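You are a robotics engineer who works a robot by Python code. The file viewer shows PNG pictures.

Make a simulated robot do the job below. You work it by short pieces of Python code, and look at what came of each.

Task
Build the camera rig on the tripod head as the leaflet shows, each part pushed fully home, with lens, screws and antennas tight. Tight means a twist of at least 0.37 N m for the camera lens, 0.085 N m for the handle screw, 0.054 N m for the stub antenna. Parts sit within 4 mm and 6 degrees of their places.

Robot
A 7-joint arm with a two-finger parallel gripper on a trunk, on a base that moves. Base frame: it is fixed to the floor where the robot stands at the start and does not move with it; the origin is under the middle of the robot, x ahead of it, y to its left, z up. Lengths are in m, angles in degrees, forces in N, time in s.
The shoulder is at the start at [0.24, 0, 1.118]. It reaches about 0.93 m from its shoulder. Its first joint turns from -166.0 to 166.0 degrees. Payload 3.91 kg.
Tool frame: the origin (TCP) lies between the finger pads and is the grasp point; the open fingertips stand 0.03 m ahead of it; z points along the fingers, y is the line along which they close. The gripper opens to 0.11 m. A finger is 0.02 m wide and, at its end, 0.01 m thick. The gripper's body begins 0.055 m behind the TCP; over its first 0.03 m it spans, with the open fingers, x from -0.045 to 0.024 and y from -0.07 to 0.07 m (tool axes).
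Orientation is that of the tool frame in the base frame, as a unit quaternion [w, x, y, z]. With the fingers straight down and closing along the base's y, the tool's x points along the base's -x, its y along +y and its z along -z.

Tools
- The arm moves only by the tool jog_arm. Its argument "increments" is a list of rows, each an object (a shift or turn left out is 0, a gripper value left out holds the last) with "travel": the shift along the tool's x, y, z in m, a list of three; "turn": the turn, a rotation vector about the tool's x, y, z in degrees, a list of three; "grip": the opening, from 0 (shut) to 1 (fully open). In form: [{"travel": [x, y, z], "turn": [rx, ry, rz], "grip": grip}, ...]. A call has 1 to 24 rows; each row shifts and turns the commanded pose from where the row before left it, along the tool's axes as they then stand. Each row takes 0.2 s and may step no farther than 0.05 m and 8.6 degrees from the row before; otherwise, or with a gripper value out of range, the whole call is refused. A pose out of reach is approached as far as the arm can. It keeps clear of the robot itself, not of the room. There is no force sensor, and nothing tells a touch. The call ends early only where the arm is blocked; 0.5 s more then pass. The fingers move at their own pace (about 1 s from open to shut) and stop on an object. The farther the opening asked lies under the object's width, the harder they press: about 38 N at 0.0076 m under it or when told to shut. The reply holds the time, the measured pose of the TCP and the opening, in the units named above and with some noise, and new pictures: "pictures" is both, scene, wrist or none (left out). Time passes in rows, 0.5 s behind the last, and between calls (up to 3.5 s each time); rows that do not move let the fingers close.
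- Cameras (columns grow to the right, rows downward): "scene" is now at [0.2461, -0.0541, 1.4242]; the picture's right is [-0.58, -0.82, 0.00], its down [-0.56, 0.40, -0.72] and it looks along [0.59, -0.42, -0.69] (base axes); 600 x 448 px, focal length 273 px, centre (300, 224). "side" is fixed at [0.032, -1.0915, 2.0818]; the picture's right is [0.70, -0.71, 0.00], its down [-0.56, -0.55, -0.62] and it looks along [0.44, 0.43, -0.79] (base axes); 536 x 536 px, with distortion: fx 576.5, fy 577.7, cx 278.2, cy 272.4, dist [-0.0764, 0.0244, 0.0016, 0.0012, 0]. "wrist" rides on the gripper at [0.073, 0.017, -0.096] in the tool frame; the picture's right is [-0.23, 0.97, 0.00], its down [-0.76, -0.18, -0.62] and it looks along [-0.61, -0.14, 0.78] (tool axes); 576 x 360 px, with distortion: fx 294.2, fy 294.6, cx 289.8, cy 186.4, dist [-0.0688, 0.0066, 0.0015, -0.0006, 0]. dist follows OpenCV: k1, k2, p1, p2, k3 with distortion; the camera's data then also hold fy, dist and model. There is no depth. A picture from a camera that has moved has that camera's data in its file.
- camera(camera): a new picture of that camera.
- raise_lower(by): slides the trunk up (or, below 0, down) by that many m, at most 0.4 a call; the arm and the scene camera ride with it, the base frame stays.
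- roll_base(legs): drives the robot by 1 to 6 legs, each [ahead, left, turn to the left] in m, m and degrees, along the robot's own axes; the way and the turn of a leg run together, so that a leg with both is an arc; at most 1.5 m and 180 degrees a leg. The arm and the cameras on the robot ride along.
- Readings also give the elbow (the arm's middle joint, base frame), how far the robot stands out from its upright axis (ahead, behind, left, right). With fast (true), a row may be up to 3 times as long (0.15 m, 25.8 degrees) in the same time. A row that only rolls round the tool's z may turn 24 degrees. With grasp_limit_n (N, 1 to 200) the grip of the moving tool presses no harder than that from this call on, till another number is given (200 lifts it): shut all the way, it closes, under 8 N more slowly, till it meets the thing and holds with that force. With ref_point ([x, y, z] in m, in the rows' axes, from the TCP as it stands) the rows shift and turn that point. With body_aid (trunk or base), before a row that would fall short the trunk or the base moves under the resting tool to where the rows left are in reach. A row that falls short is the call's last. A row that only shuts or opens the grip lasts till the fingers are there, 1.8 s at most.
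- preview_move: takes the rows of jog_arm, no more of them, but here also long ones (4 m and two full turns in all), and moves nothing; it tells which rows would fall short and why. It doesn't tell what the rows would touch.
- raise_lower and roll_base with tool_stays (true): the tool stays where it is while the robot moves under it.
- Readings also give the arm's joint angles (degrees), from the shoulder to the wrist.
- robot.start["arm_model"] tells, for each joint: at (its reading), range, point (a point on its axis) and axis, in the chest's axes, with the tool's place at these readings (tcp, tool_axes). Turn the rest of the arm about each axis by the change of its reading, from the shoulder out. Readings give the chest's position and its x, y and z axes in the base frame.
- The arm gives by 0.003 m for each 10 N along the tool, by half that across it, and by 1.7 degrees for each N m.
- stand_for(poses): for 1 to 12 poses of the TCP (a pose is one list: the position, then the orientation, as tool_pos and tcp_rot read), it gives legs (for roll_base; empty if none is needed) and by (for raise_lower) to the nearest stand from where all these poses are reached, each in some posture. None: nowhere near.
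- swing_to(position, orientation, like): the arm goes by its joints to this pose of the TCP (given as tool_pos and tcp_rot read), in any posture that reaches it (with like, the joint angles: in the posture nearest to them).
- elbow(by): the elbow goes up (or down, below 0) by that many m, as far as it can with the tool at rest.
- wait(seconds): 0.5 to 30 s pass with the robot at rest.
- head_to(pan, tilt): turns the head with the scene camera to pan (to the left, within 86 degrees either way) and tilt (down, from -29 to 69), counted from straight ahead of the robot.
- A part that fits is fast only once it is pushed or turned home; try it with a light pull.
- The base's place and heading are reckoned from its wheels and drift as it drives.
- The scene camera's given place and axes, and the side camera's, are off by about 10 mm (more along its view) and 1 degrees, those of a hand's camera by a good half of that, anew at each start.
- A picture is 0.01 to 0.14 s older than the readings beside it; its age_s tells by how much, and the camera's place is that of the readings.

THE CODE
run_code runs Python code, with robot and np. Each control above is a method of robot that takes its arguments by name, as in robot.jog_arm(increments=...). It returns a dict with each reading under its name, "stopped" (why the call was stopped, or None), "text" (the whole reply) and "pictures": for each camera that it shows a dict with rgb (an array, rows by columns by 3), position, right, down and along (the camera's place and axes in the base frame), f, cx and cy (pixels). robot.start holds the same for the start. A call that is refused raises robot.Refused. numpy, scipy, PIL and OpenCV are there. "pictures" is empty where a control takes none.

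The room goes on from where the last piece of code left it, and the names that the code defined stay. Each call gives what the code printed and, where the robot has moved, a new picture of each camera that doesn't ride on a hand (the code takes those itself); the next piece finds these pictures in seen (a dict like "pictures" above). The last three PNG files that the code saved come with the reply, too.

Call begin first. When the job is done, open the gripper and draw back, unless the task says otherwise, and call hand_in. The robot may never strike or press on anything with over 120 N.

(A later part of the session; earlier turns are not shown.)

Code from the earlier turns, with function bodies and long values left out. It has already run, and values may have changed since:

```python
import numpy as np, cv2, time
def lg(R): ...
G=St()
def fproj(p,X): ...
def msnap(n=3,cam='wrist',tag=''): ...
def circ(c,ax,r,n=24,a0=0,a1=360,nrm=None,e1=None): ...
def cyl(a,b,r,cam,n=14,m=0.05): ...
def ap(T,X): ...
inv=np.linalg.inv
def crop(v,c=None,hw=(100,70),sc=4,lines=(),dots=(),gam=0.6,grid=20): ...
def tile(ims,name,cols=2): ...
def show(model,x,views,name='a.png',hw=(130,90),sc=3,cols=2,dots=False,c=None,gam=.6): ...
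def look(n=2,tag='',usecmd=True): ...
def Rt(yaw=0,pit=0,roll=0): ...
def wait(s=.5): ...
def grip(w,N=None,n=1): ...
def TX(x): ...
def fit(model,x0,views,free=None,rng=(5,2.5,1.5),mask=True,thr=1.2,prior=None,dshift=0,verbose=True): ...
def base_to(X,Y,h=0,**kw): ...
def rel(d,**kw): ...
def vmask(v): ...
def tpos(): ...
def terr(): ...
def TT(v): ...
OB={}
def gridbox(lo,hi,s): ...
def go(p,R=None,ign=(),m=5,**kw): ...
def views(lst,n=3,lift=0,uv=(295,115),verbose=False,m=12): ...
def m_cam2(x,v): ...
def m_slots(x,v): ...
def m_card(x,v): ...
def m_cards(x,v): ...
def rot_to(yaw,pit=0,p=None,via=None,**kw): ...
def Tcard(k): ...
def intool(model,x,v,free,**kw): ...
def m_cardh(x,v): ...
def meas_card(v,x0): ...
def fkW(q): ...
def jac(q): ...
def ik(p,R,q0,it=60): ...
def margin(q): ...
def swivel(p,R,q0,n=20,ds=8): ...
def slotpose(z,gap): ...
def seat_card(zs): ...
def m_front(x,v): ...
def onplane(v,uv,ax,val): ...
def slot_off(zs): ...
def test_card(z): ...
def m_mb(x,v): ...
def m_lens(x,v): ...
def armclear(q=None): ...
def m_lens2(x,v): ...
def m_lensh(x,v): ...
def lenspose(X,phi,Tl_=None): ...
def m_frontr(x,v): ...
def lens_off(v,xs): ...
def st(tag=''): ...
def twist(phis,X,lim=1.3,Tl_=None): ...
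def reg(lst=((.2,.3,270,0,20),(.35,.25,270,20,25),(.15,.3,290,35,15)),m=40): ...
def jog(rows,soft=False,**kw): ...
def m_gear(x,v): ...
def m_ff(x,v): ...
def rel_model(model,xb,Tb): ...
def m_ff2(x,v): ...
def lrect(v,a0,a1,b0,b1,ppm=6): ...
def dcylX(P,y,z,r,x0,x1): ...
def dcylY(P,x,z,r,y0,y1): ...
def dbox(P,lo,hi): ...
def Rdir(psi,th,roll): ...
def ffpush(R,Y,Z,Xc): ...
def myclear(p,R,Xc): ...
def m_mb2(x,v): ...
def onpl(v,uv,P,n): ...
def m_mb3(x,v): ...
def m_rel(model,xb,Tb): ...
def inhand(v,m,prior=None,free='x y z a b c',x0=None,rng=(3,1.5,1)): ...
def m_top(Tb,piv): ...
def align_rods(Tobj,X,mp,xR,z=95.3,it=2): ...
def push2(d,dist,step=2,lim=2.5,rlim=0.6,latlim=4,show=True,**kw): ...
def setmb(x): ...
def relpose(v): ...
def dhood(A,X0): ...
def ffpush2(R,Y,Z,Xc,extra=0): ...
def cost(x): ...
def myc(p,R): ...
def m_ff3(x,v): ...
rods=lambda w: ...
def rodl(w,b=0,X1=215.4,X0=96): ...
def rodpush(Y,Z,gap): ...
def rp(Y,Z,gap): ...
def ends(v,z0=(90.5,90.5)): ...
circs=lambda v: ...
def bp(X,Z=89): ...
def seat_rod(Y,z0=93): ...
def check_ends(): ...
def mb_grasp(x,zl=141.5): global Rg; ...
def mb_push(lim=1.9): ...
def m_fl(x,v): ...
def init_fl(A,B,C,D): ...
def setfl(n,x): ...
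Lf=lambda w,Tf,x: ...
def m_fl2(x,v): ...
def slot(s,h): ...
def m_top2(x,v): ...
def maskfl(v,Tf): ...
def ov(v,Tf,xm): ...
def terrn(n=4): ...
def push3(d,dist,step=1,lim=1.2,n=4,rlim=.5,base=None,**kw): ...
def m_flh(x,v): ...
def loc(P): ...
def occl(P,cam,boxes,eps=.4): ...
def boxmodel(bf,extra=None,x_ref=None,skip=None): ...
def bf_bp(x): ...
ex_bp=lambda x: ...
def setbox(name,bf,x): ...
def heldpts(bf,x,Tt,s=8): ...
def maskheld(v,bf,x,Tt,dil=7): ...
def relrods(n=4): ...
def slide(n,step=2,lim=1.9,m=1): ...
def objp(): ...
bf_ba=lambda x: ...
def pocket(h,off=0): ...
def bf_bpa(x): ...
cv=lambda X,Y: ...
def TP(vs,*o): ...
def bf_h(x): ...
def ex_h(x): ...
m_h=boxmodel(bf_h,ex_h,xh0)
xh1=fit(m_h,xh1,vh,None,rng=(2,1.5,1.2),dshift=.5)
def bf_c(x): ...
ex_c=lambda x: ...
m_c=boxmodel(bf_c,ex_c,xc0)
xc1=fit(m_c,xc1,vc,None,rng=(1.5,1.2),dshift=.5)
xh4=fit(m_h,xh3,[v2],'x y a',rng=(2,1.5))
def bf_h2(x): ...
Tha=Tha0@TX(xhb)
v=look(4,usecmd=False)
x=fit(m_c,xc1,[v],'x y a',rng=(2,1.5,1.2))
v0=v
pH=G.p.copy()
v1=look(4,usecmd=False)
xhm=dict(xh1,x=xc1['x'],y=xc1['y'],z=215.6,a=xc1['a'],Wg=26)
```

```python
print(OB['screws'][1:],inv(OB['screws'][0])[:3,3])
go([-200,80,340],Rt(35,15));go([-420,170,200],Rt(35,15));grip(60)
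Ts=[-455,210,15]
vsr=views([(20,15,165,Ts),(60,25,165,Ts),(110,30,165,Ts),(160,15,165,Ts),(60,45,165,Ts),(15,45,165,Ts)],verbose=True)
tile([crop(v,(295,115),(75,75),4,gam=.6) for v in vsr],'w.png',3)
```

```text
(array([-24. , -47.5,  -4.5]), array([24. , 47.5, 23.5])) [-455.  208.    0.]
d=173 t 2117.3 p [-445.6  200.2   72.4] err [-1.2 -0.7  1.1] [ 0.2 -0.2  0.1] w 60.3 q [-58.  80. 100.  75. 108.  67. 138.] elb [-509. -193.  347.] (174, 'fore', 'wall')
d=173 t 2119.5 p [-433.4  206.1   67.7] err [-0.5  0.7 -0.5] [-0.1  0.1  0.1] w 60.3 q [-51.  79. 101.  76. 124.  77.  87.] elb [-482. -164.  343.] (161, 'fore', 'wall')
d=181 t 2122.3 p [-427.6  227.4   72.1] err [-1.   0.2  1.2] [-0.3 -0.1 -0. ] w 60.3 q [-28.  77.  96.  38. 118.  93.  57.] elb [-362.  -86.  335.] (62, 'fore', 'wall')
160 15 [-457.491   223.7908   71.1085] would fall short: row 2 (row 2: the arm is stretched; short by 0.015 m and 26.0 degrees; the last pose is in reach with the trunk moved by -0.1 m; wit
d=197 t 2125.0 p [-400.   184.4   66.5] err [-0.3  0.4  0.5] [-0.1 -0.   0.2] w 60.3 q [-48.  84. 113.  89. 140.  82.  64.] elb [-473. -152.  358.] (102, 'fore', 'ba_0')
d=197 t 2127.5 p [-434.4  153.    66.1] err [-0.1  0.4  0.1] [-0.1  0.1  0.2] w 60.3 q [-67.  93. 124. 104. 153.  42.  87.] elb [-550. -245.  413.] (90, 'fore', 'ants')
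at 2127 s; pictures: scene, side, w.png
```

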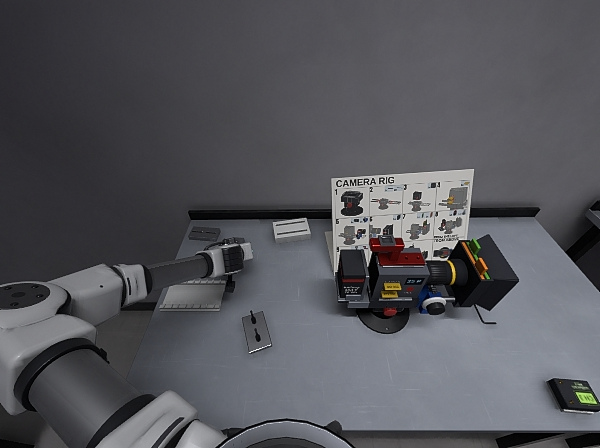

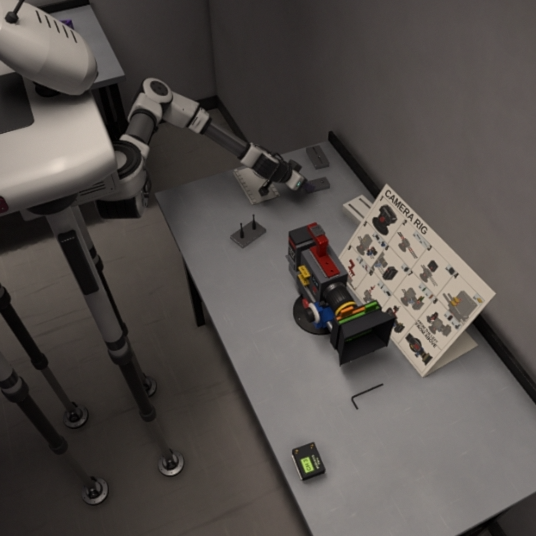

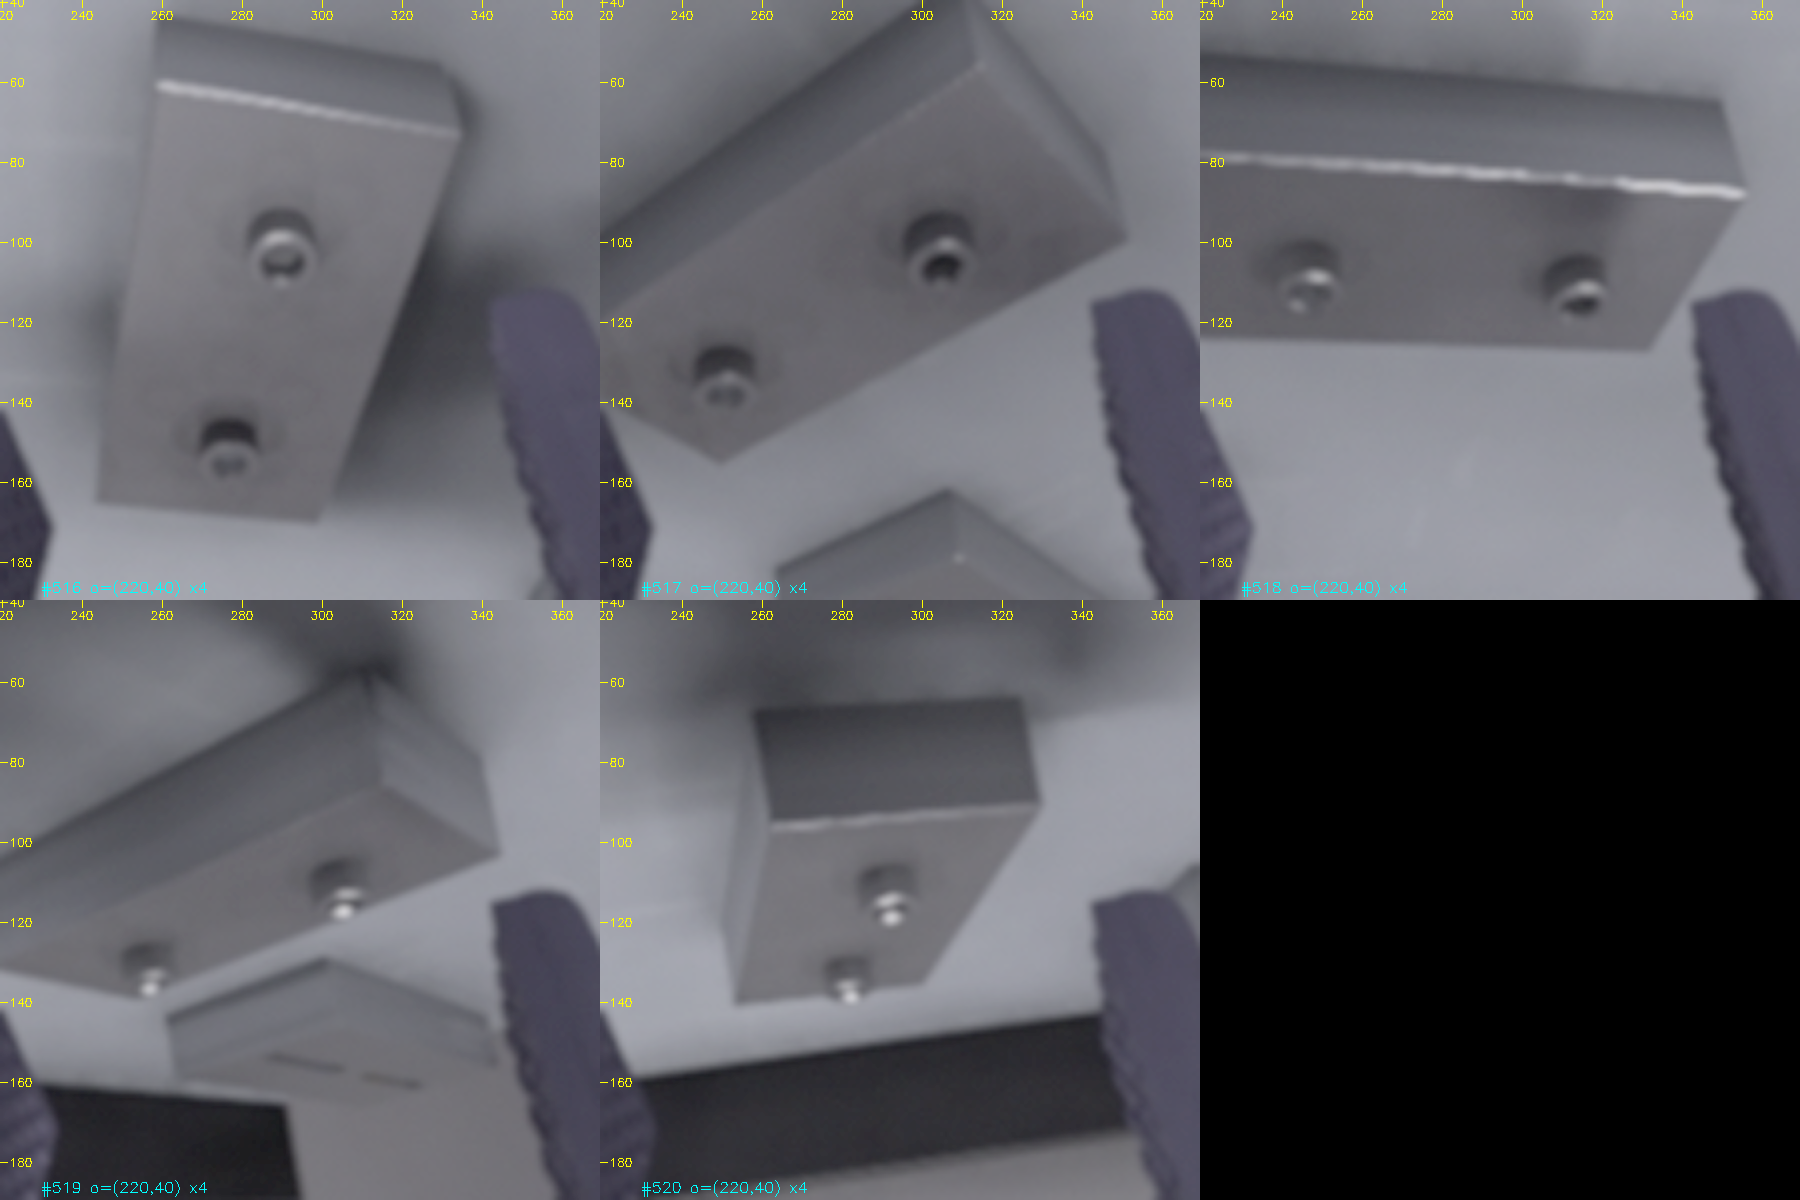

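```python
cv=lambda X,Y:(220+X/4,40+Y/4)
pts=dict(s1=(0,282,258,1,341,267,2,381,298,3,346,308,4,292,313),s2=(0,229,462,1,127,392,2,109,295,3,152,385,4,251,393),
 c1=(0,157,86,1,380,68,2,545,196,3,381,185,4,170,228),c2=(0,462,133,1,528,240,2,450,351,3,499,256,4,442,205),c3=(0,319,522,1,121,463,4,323,384),c4=(0,96,502,4,135,405),b1=(0,155,17,3,370,72,4,152,110))
PP={k:TP(vsr,*o) for k,o in pts.items()}
for k,r in PP.items(): print(k,r[0].round(1),r[1].round(1))
```

```text
s1 [-451.1  199.1   20.3] [0.8 0.7 1.1 0.8 0.5]
s2 [-447.9  238.7   20.3] [0.7 1.1 0.2 0.7 0.1]
c1 [-433.6  178.5   14.5] [0.8 0.7 0.4 0.6 0.3]
c2 [-472.4  181.6   14.2] [1.  0.7 0.7 0.7 0.2]
c3 [-466.3  260.9   13.5] [0.7 0.7 0.5]
c4 [-427.1  257.6   13.8] [0.2 0.2]
b1 [-433.9  178.    -2.2] [0.7 0.6 0.8]
at 2127 s; pictures: none, as the robot has not moved
```

```python
bf_sb=lambda x:[([-x['L']/2,-x['W']/2,-x['H']],[x['L']/2,x['W']/2,0],(),12)]
m_sb0=boxmodel(bf_sb,None,None)
def m_sb(x,v):
    T,ef=m_sb0(x,v)
    def e2(cam):
        E=ef(cam)
        for s in x.get('which',(-1,1)):
            c=np.array([s*x['S']/2+x['ox'],x['oy'],0]);E+=cyl(c+[0,0,.5],c+[0,0,x['hh']-.5],x['rh'],cam,4)
            w=cam-c;w[2]=0;w/=np.linalg.norm(w)
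            E+=[circ(c,[0,0,1],x['rh'],8,-65,65,e1=w)]
        return E
    return T,e2
xs0=dict(x=-449.6,y=219.3,z=14.2,a=85.5,L=80,W=39.5,H=17.5,S=40,ox=0,oy=0,rh=4.6,hh=6);m_sb0.ref=xs0
xs1=fit(m_sb,xs0,vsr,'x y z a L W H ox oy rh',rng=(2.5,1.5,1.2),dshift=.5,thr=.6)
show(m_sb,xs1,vsr,hw=(75,75),sc=4,cols=3,c=(295,115))
```

```text
fit n [127, 132, 106, 132, 139] med 0.16 x=-449.48(0.37) y=219.36(0.36) z=13.85(0.35) a=85.04(0.06) L=79.41(0.20) W=39.52(0.11) H=17.28(0.09) ox=0.21(0.09) oy=0.23(0.08) rh=4.65(0.06)
 shifts [[0.5, 0.1, -0.5], [-0.5, 0.2, 0.5], [-0.2, 0.2, -0.2], [0.5, -0.7, 0.0], [-0.1, -0.1, 0.1]]
at 2127 s; pictures: a.png
```

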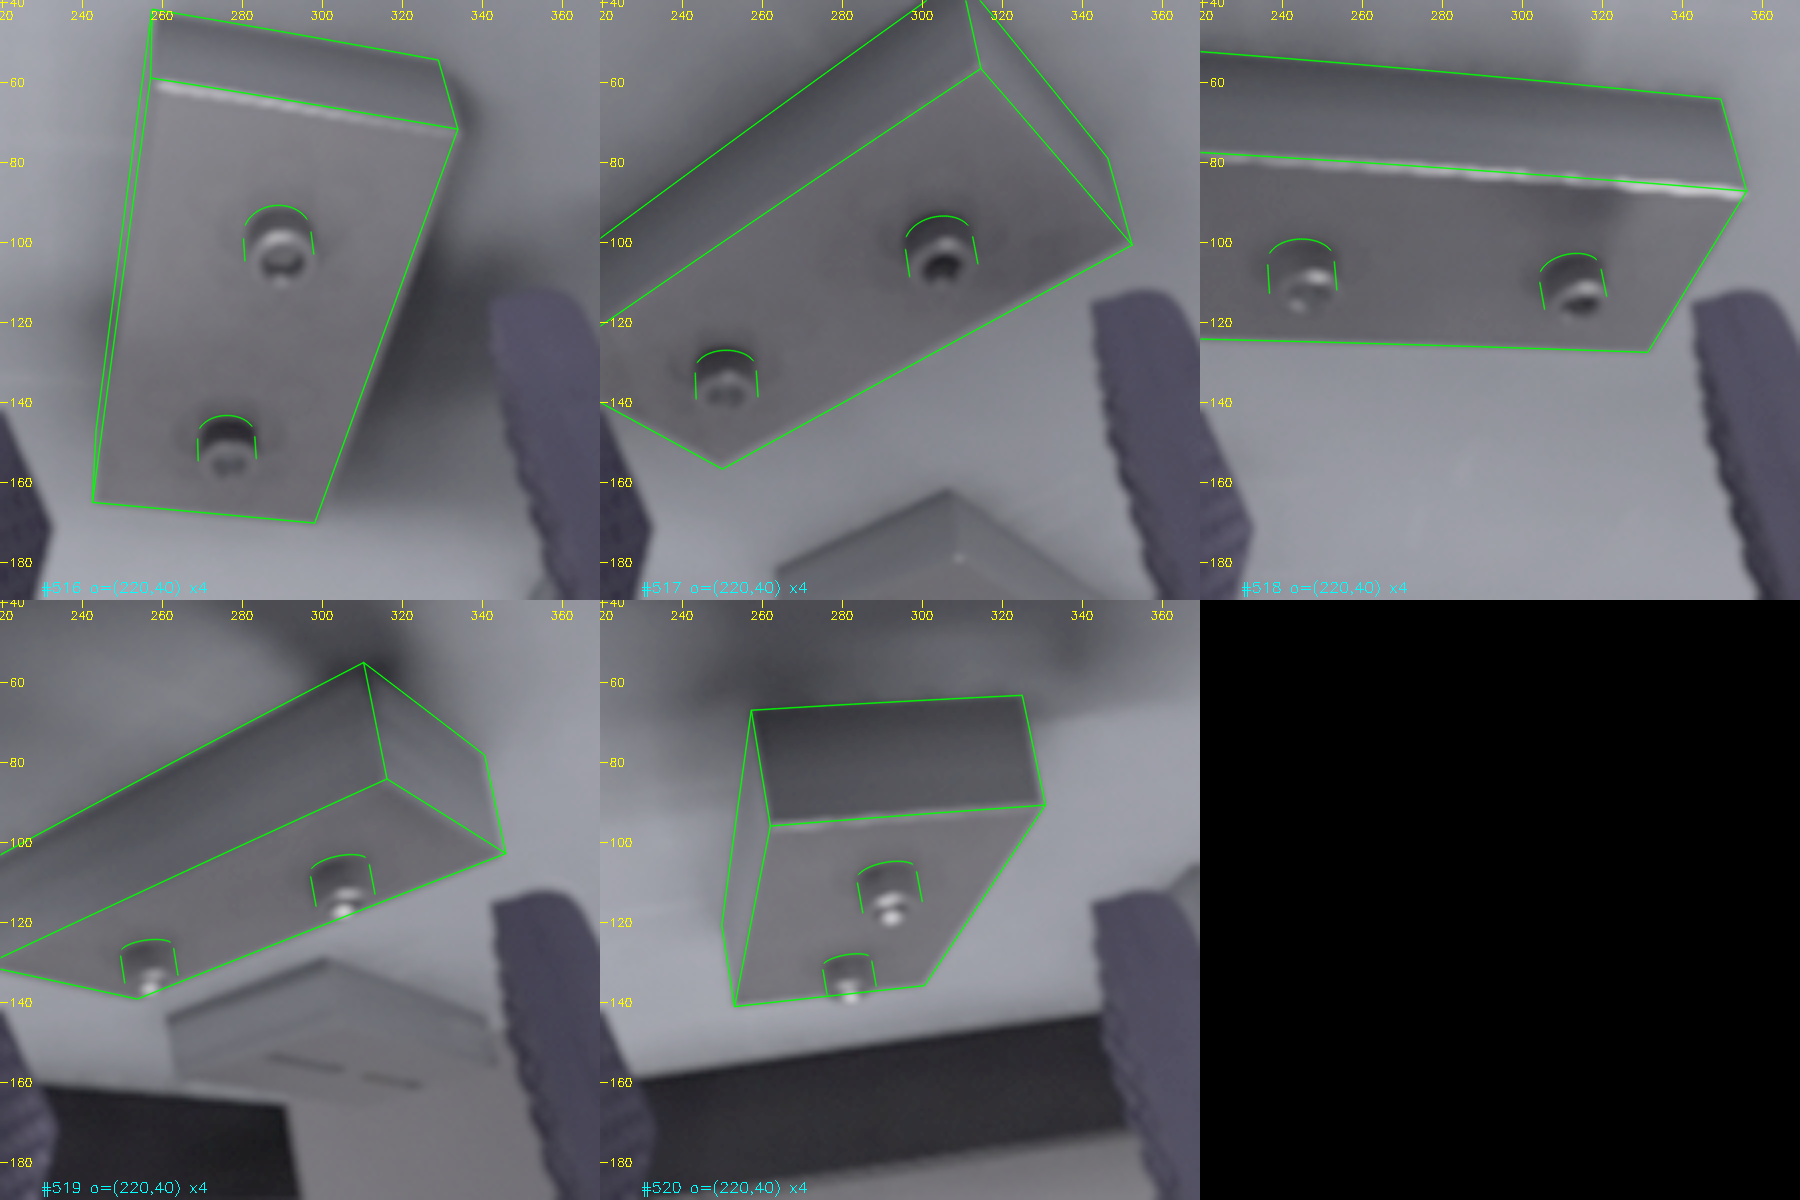

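```python
OB.pop('screws');setbox('sb',bf_sb,xs1)
rel([0,0,100]);go([-250,50,330],Rt(60,10));go([20,0,380],Rt(90,0));grip(70)
Tc=[25,0,223]
vc=views([(90,10,190,Tc),(130,20,190,Tc),(50,20,190,Tc),(0,20,190,Tc)],verbose=True)
m_h.ref=xhm
def bf_hm(x): return [bf_h(x)[0][:2]+(('z-','x-y','x+y'),10)]+[(lo,hi,('x','y','z'),2) for lo,hi,_,_ in bf_h(x)[1:3]]+bf_h(x)[3:]
m_hm=boxmodel(bf_hm,ex_h,xhm)
xhm2=fit(m_hm,xhm,vc,'x y z a',rng=(2.5,1.5,1.2),dshift=.5)
show(m_hm,xhm2,vc,hw=(150,110),sc=3,c=(295,125))
```

```text
d=190 t 2136.4 p [ 40.8   5.1 292.7] err [-0.9 -0.5 -1. ] [-0.2  0.2 -0.2] w 70.5 q [-14. 107.  93.  98.  75.  95.   7.] elb [-276.  -70.  518.] (156, 'fore', 'ha_3')
d=190 t 2138.7 p [ 42.2  23.  290.7] err [-1.1  0.1  0.7] [-0.2  0.1 -0.1] w 70.5 q [ -7. 107.  99.  83.  64. 102. -24.] elb [-238.  -66.  514.] (148, 'fore', 'ha_3')
d=190 t 2142.3 p [ 50.5 -14.6 290.5] err [-0.2 -0.4  0.5] [-0.   0.2  0.1] w 70.5 q [-10. 109.  94. 105.  85.  97.  36.] elb [-253.  -71.  530.] (159, 'fore', 'ha_3')
d=214 t 2145.0 p [ 28.7 -45.1 308.1] err [-0.1  0.5  0.9] [-0.2  0.1 -0.1] w 70.5 q [-23. 108.  86. 123.  92.  88.  79.] elb [-331.  -85.  528.] (178, 'fore', 'ha_3')
fit n [53, 53, 47, 70] med 0.21 x=0.19(0.43) y=0.14(0.37) z=216.87(0.39) a=0.54(0.12)
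 shifts [[-1.3, -0.2, -0.2], [-0.1, -0.6, 0.2], [0.1, 0.5, 0.3], [0.8, 0.2, -0.2]]
at 2145 s; pictures: scene, side, a.png
```

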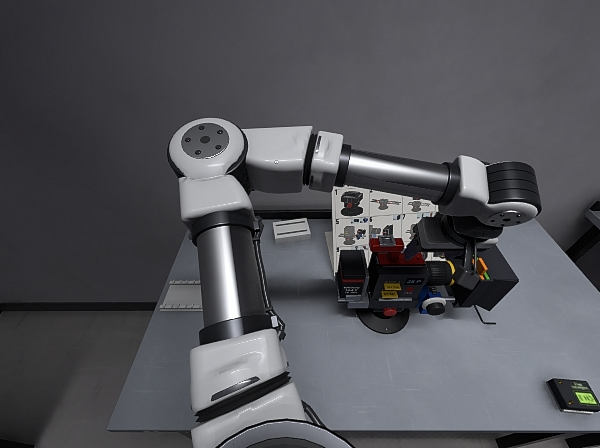

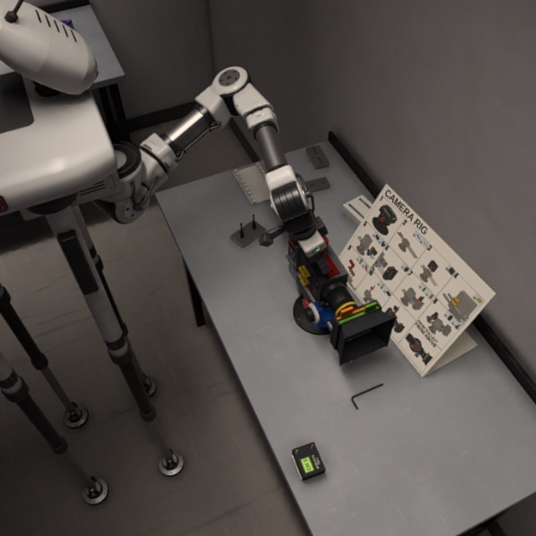

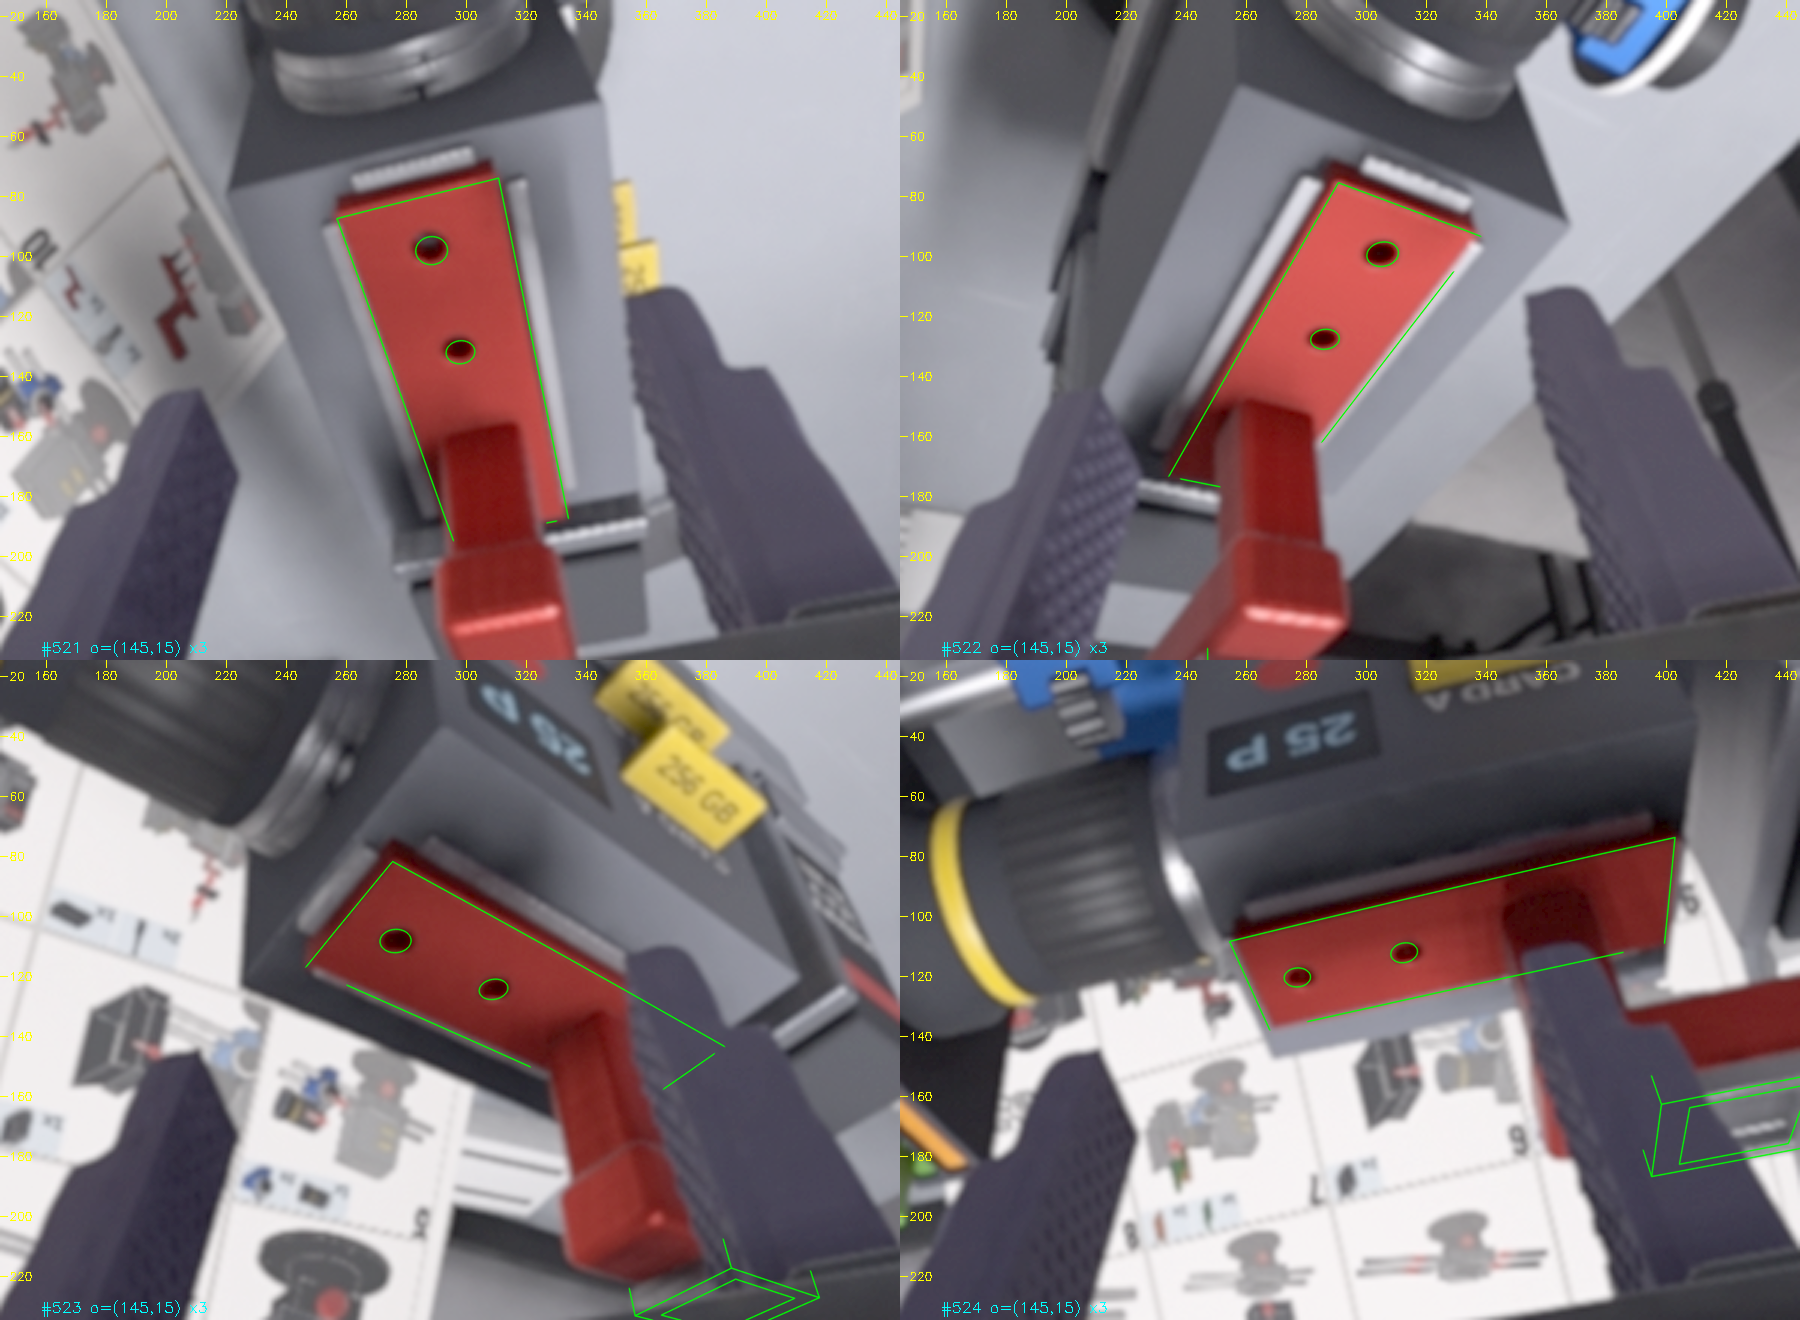

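```python
xhm=dict(xhm2,a=.2);setbox('ha',bf_h,xhm);m_hm.ref=xhm
go([20,-20,380],Rt(60));go([-250,50,340],Rt(85));grip(22)
m_sb0.ref=xs1
def scr(x,s): return ap(TX(x),[s*20+x['ox'],x['oy'],0])
Rs=Rt(85)
def over_screw(s,h,x):
    go(scr(x,s)+[0,0,30+h]-Rs[:,1]*.4,Rs,step=12,m=1,ign='sb_0');wait(1);v=look(4)
    x2=fit(m_sb,dict(x,which=(s,)),[v],'x y',rng=(2,1.5,1.2),thr=.6)
    print('screw in tool',ap(inv(TT(v)),scr(x2,s)).round(2));return v,x2
go(scr(xs1,-1)+[0,0,130],Rs)
v1,xs2=over_screw(-1,25,xs1);v2,xs3=over_screw(-1,9,xs2);st()
show(m_sb,xs3,[v1,v2],hw=(100,75),sc=4.5,c=(290,125))
```

```text
fit n [84] med 0.15 x=-449.50(0.05) y=218.77(0.07)
screw in tool [ 0.14  1.14 54.81]
fit n [87] med 0.15 x=-449.02(0.06) y=219.58(0.06)
screw in tool [ 0.56 -0.09 38.03]
 t 2159.2 p [-451.   199.3   52.3] err [ 0.3 -0.2 -0.5] [0.  0.  0.1] w 22.4 q [-48.  80. 101.  55.  92.  76.  86.] elb [-470. -150.  346.] (125, 'fore', 'wall')
at 2159 s; pictures: scene, side, a.png
```

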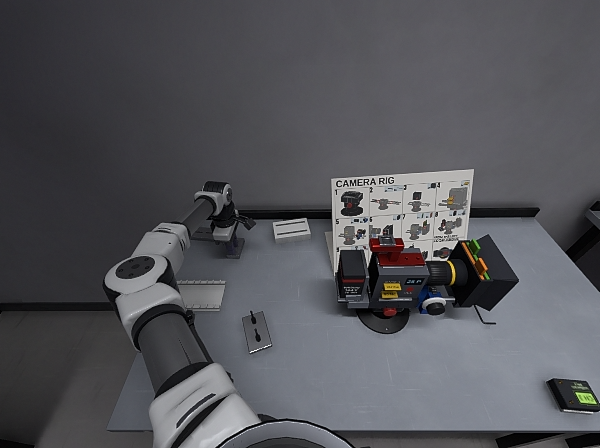

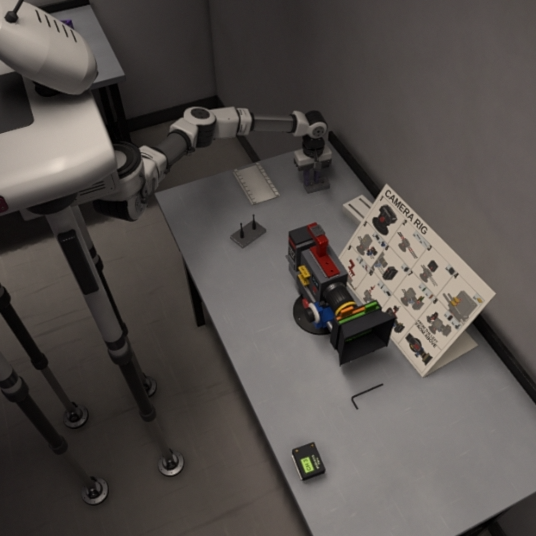

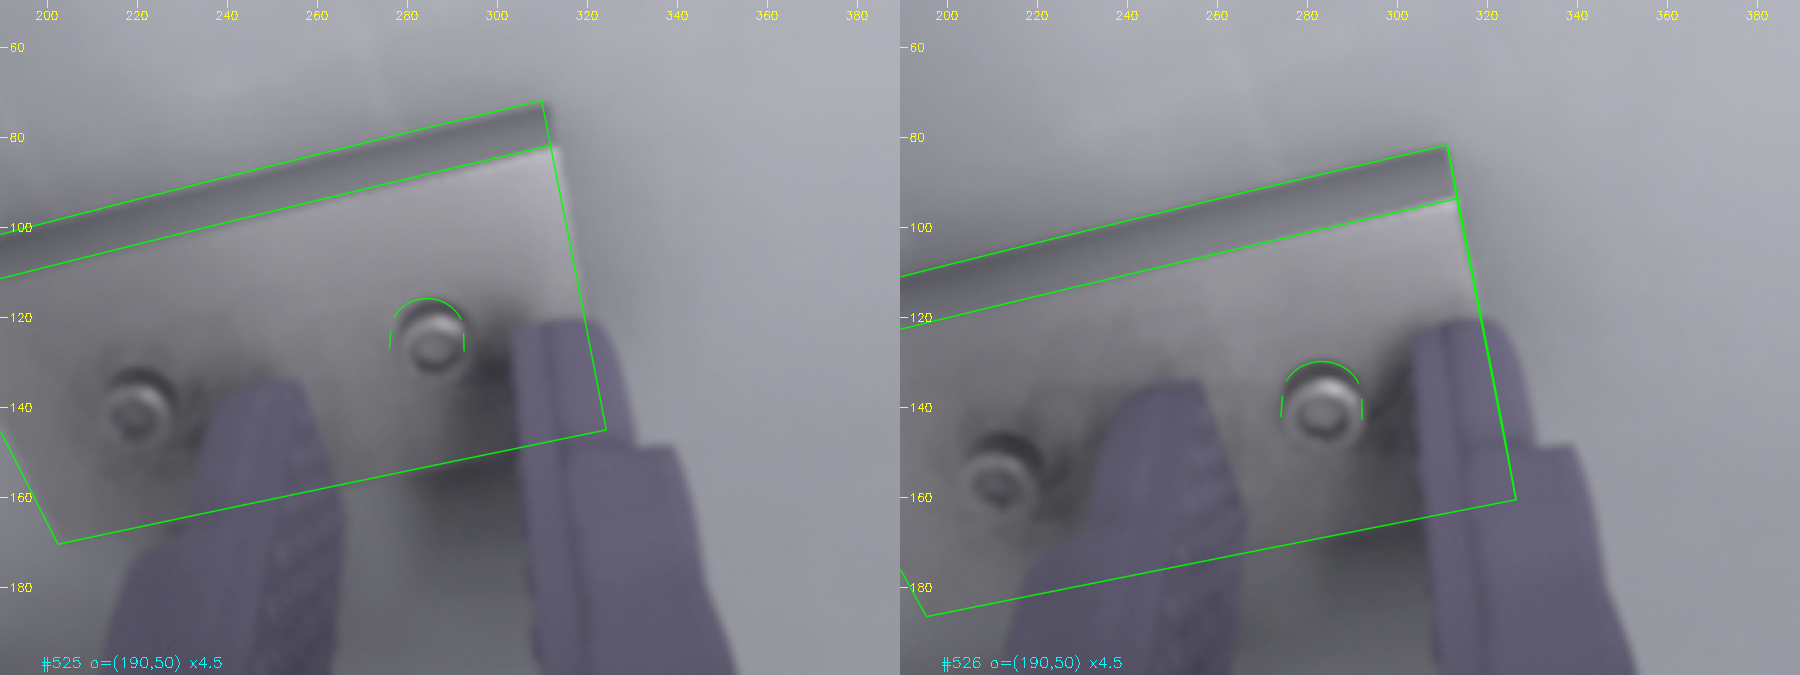

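```python
go(scr(xs3,-1)+[0,0,34]-Rs[:,1]*.4,Rs,step=3,m=-3,ign='sb_0')
ok=push2([0,0,-1],8,step=1,lim=1.7,ign='sb_0',m=-9);wait();v=look(4,usecmd=False)
x2=fit(m_sb,dict(xs3,which=(-1,)),[v],'x y z',rng=(2,1.5,1.2),thr=.6);print(ap(inv(TT(v)),scr(x2,-1)).round(2))
x2=fit(m_sb,dict(xs3,which=(-1,),z=float(v['tp'][2]-30)),[v],'x y',rng=(2,1.5,1.2),thr=.6);print(ap(inv(TT(v)),scr(x2,-1)).round(2))
show(m_sb,x2,[v],hw=(80,60),sc=9,c=(280,135))
```

```text
s 1.0 at [-451.9  200.9   46.3] lag -0.6 lat [-0.9  0.6  0. ] drot [-0. -0. -0.] w 22.4
s 2.0 at [-451.2  200.2   45. ] lag -0.9 lat [-0.3 -0.1  0. ] drot [-0.1 -0.   0. ] w 22.4
s 3.0 at [-451.2  200.2   44.6] lag -0.3 lat [-0.3 -0.1  0. ] drot [-0.1 -0.   0. ] w 22.4
s 4.0 at [-451.1  200.5   45.1] lag 1.2 lat [-0.1  0.3  0. ] drot [ 0.1  0.  -0. ] w 22.1
s 5.0 at [-451.   200.6   45. ] lag 2.2 lat [-0.1  0.3  0. ] drot [ 0.1  0.  -0. ] w 22.1
fit n [84] med 0.12 x=-449.68(0.09) y=219.06(0.08) z=13.69(0.24)
[-0.49  1.28 31.36]
fit n [85] med 0.35 x=-449.22(0.07) y=218.74(0.10)
[-0.    1.56 30.  ]
at 2162 s; pictures: scene, side, a.png
```

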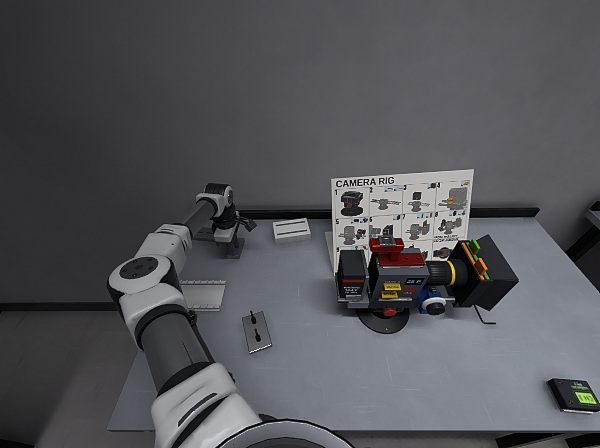

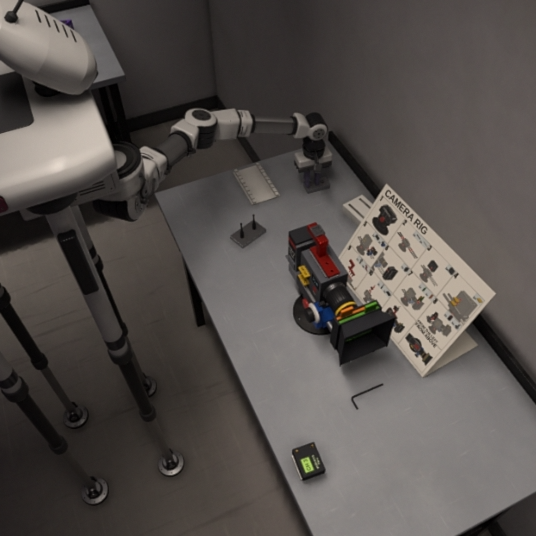

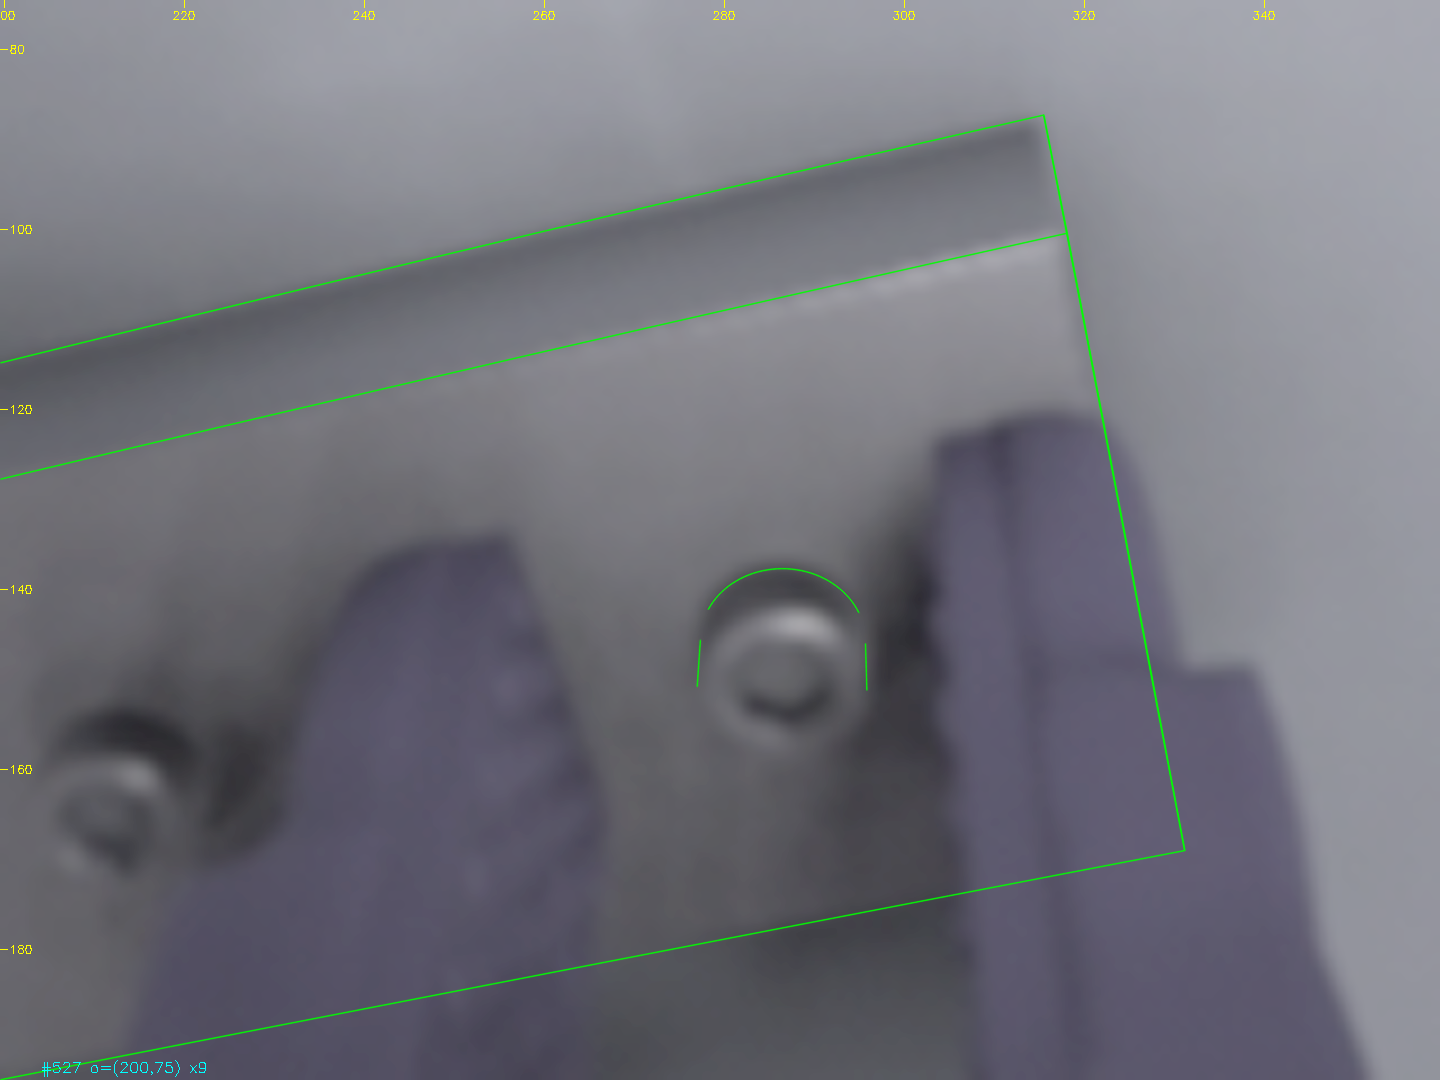

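```python
p=G.p.copy();p[2]=46.2;go(p,free=False,step=3,ign='sb_0',m=-9);rel(Rs[:,1]*.9-Rs[:,0]*.2,ign='sb_0',m=-9);wait();st();v0=look(4,usecmd=False)
x2=fit(m_sb,dict(xs3,which=(-1,)),[v0],'x y',rng=(2,1.5,1.2),thr=.6);print(ap(inv(TT(v0)),scr(x2,-1)).round(2))
grip(0,N=8,n=8);wait();st();grip(0,N=30,n=3);wait();st();v1=look(4,usecmd=False)
ok=push2([0,0,1],24,step=4,lim=2.5,ign='sb_0',m=-9);rel([0,0,25],ign='sb_0');wait();st();v2=look(4)
tile([crop(w,(283,135),(33,40),9) for w in(v0,v1,v2)],'a.png',3)
```

```text
t 2163.7 p [-451.   200.2   45.8] err [ 0.2  0.8 -0.4] [ 0.  -0.   0.1] w 22.4 q [-48.  80. 101.  55.  92.  75.  87.] elb [-468. -149.  343.] (125, 'fore', 'wall')
fit n [86] med 0.16 x=-449.40(0.05) y=220.00(0.07)
[ 0.46  0.16 31.03]
 t 2167.2 p [-450.9  200.3   46. ] err [ 0.3  0.9 -0.2] [ 0.  -0.   0.1] w 8.6 q [-48.  80. 101.  55.  92.  75.  86.] elb [-468. -149.  343.] (125, 'fore', 'wall')
 t 2168.4 p [-450.9  200.3   46. ] err [ 0.3  0.9 -0.2] [ 0.  -0.   0.1] w 8.5 q [-48.  80. 101.  55.  92.  75.  86.] elb [-468. -149.  343.] (125, 'fore', 'wall')
s 4.0 at [-451.2  200.5   49.3] lag 0.9 lat [0.  1.1 0. ] drot [-0.  -0.   0.1] w 8.5
s 8.0 at [-451.2  200.2   52.5] lag 1.7 lat [-0.   0.8  0. ] drot [-0.1 -0.   0.1] w 8.5
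s 12.0 at [-451.5  199.8   57. ] lag 1.2 lat [-0.3  0.4  0. ] drot [-0.1  0.   0.1] w 8.5
s 16.0 at [-450.6  199.9   61.4] lag 0.8 lat [0.6 0.5 0. ] drot [-0.  0.  0.] w 8.5
s 20.0 at [-450.4  199.4   65.5] lag 0.7 lat [0.8 0.  0. ] drot [-0.1 -0.   0.1] w 8.5
s 24.0 at [-451.3  199.8   69.7] lag 0.5 lat [-0.1  0.4  0. ] drot [-0. -0.  0.] w 8.5
 t 2172.9 p [-448.4  199.3   93. ] err [ 2.5 -0.1 -2. ] [-0.   0.   0.1] w 8.5 q [-49.  84. 100.  59.  90.  79.  85.] elb [-479. -154.  369.] (125, 'fore', 'wall')
at 2173 s; pictures: scene, side, a.png
```

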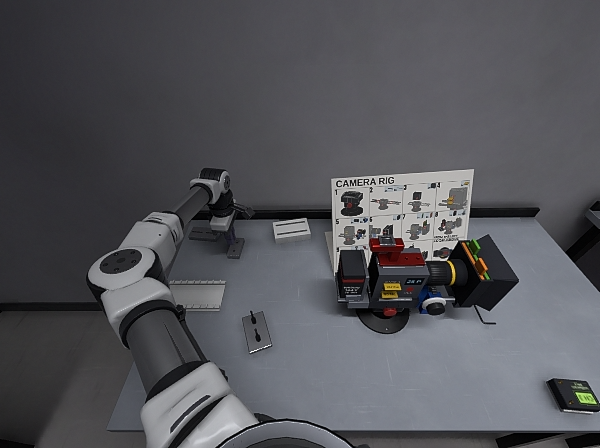

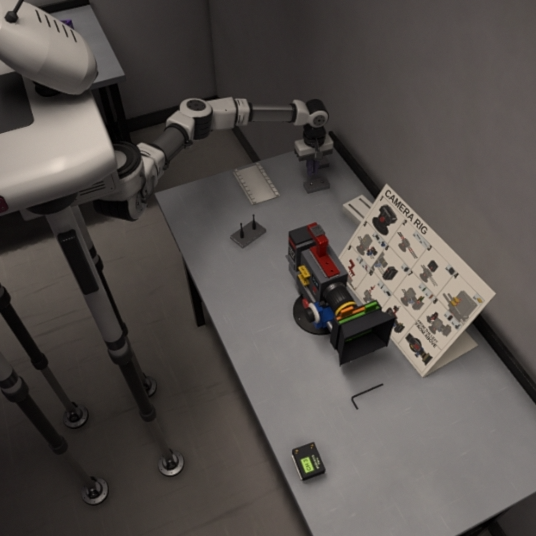

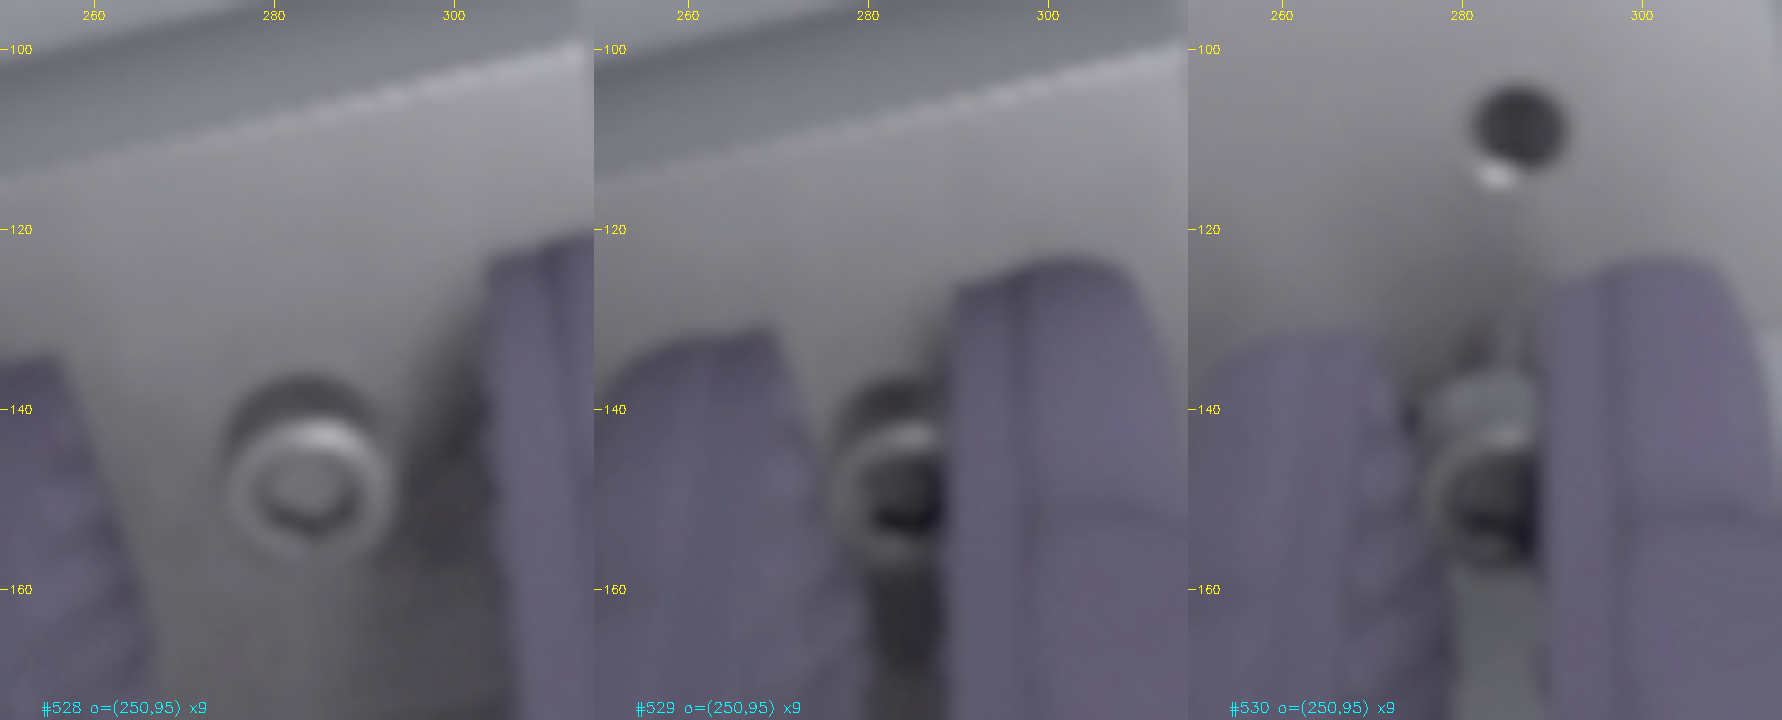

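```python
G.held=gridbox([-2.5,-2.1,31],[3,2.9,50],3)
rel([0,0,100]);go([-250,50,340],Rt(90));go([20,0,380],Rt(90))
hole=lambda x,c:ap(TX(x),[c,0,x['tf']])
def maskscr(v):
    m=vmask(v).copy();P=ap(TT(v),gridbox([-5,-5,24],[5,5,50],3));mm=np.zeros_like(m);cv2.fillConvexPoly(mm,cv2.convexHull(fproj(v,P).astype(np.int32)),255);m[cv2.dilate(mm,np.ones((5,5),np.uint8))>0]=0;v['mask']=m
vs=[]
for dx,h in((8,75),(0,60)):
    go(hole(xhm,38)+[dx,0,h],Rt(90),step=15);wait(1);st();v=look(5);maskscr(v);vs.append(v)
    x=fit(m_hm,xhm,[v],'x y',rng=(2.5,1.5,1.2));print('hole in tool',ap(inv(TT(v)),hole(x,38)).round(2))
def scrlines(v,c=(.3,.4),L=16,z0=31.3):
    T=TT(v);cam=ap(inv(T),v['position']);c=np.r_[c,0]
    E=cyl(c+[0,0,z0],c+[0,0,z0+L],2.5,cam)+[circ(c+[0,0,z0+L],[0,0,1],2.5),circ(c+[0,0,z0],[0,0,1],4.5),circ(c+[0,0,z0-6],[0,0,1],4.5)]
    return [fproj(v,ap(T,e['line'])) for e in E]
tile([crop(w,(283,125),(25,40),12,L) for w in vs for L in((),)]+[crop(vs[1],(283,125),(25,40),12,scrlines(vs[1]))],'a.png',3)
s_=msnap(6,'scene');tile([crop(s_,(425,235),(50,40),12)],'w.png')
```

```text
t 2181.6 p [ 45.6   0.4 299.1] err [-0.6  0.1 -0.1] [-0.3 -0.2  0. ] w 8.6 q [-19. 105.  88. 102.  75.  88.   7.] elb [-310.  -73.  503.] (155, 'fore', 'ha_3')
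fit n [16] med 0.06 x=0.56(0.10) y=-0.67(0.20)
hole in tool [-6.73  1.21 75.41]
 t 2183.3 p [ 38.8   0.2 284.9] err [ 0.6 -0.1  0.6] [-0.3 -0.2  0. ] w 8.6 q [-20. 104.  89. 104.  76.  87.   7.] elb [-317.  -73.  496.] (142, 'fore', 'ha_3')
fit n [16] med 0.11 x=1.21(0.10) y=-1.33(0.19)
hole in tool [ 0.7   1.3  60.43]
at 2183 s; pictures: scene, side, a.png, w.png
```

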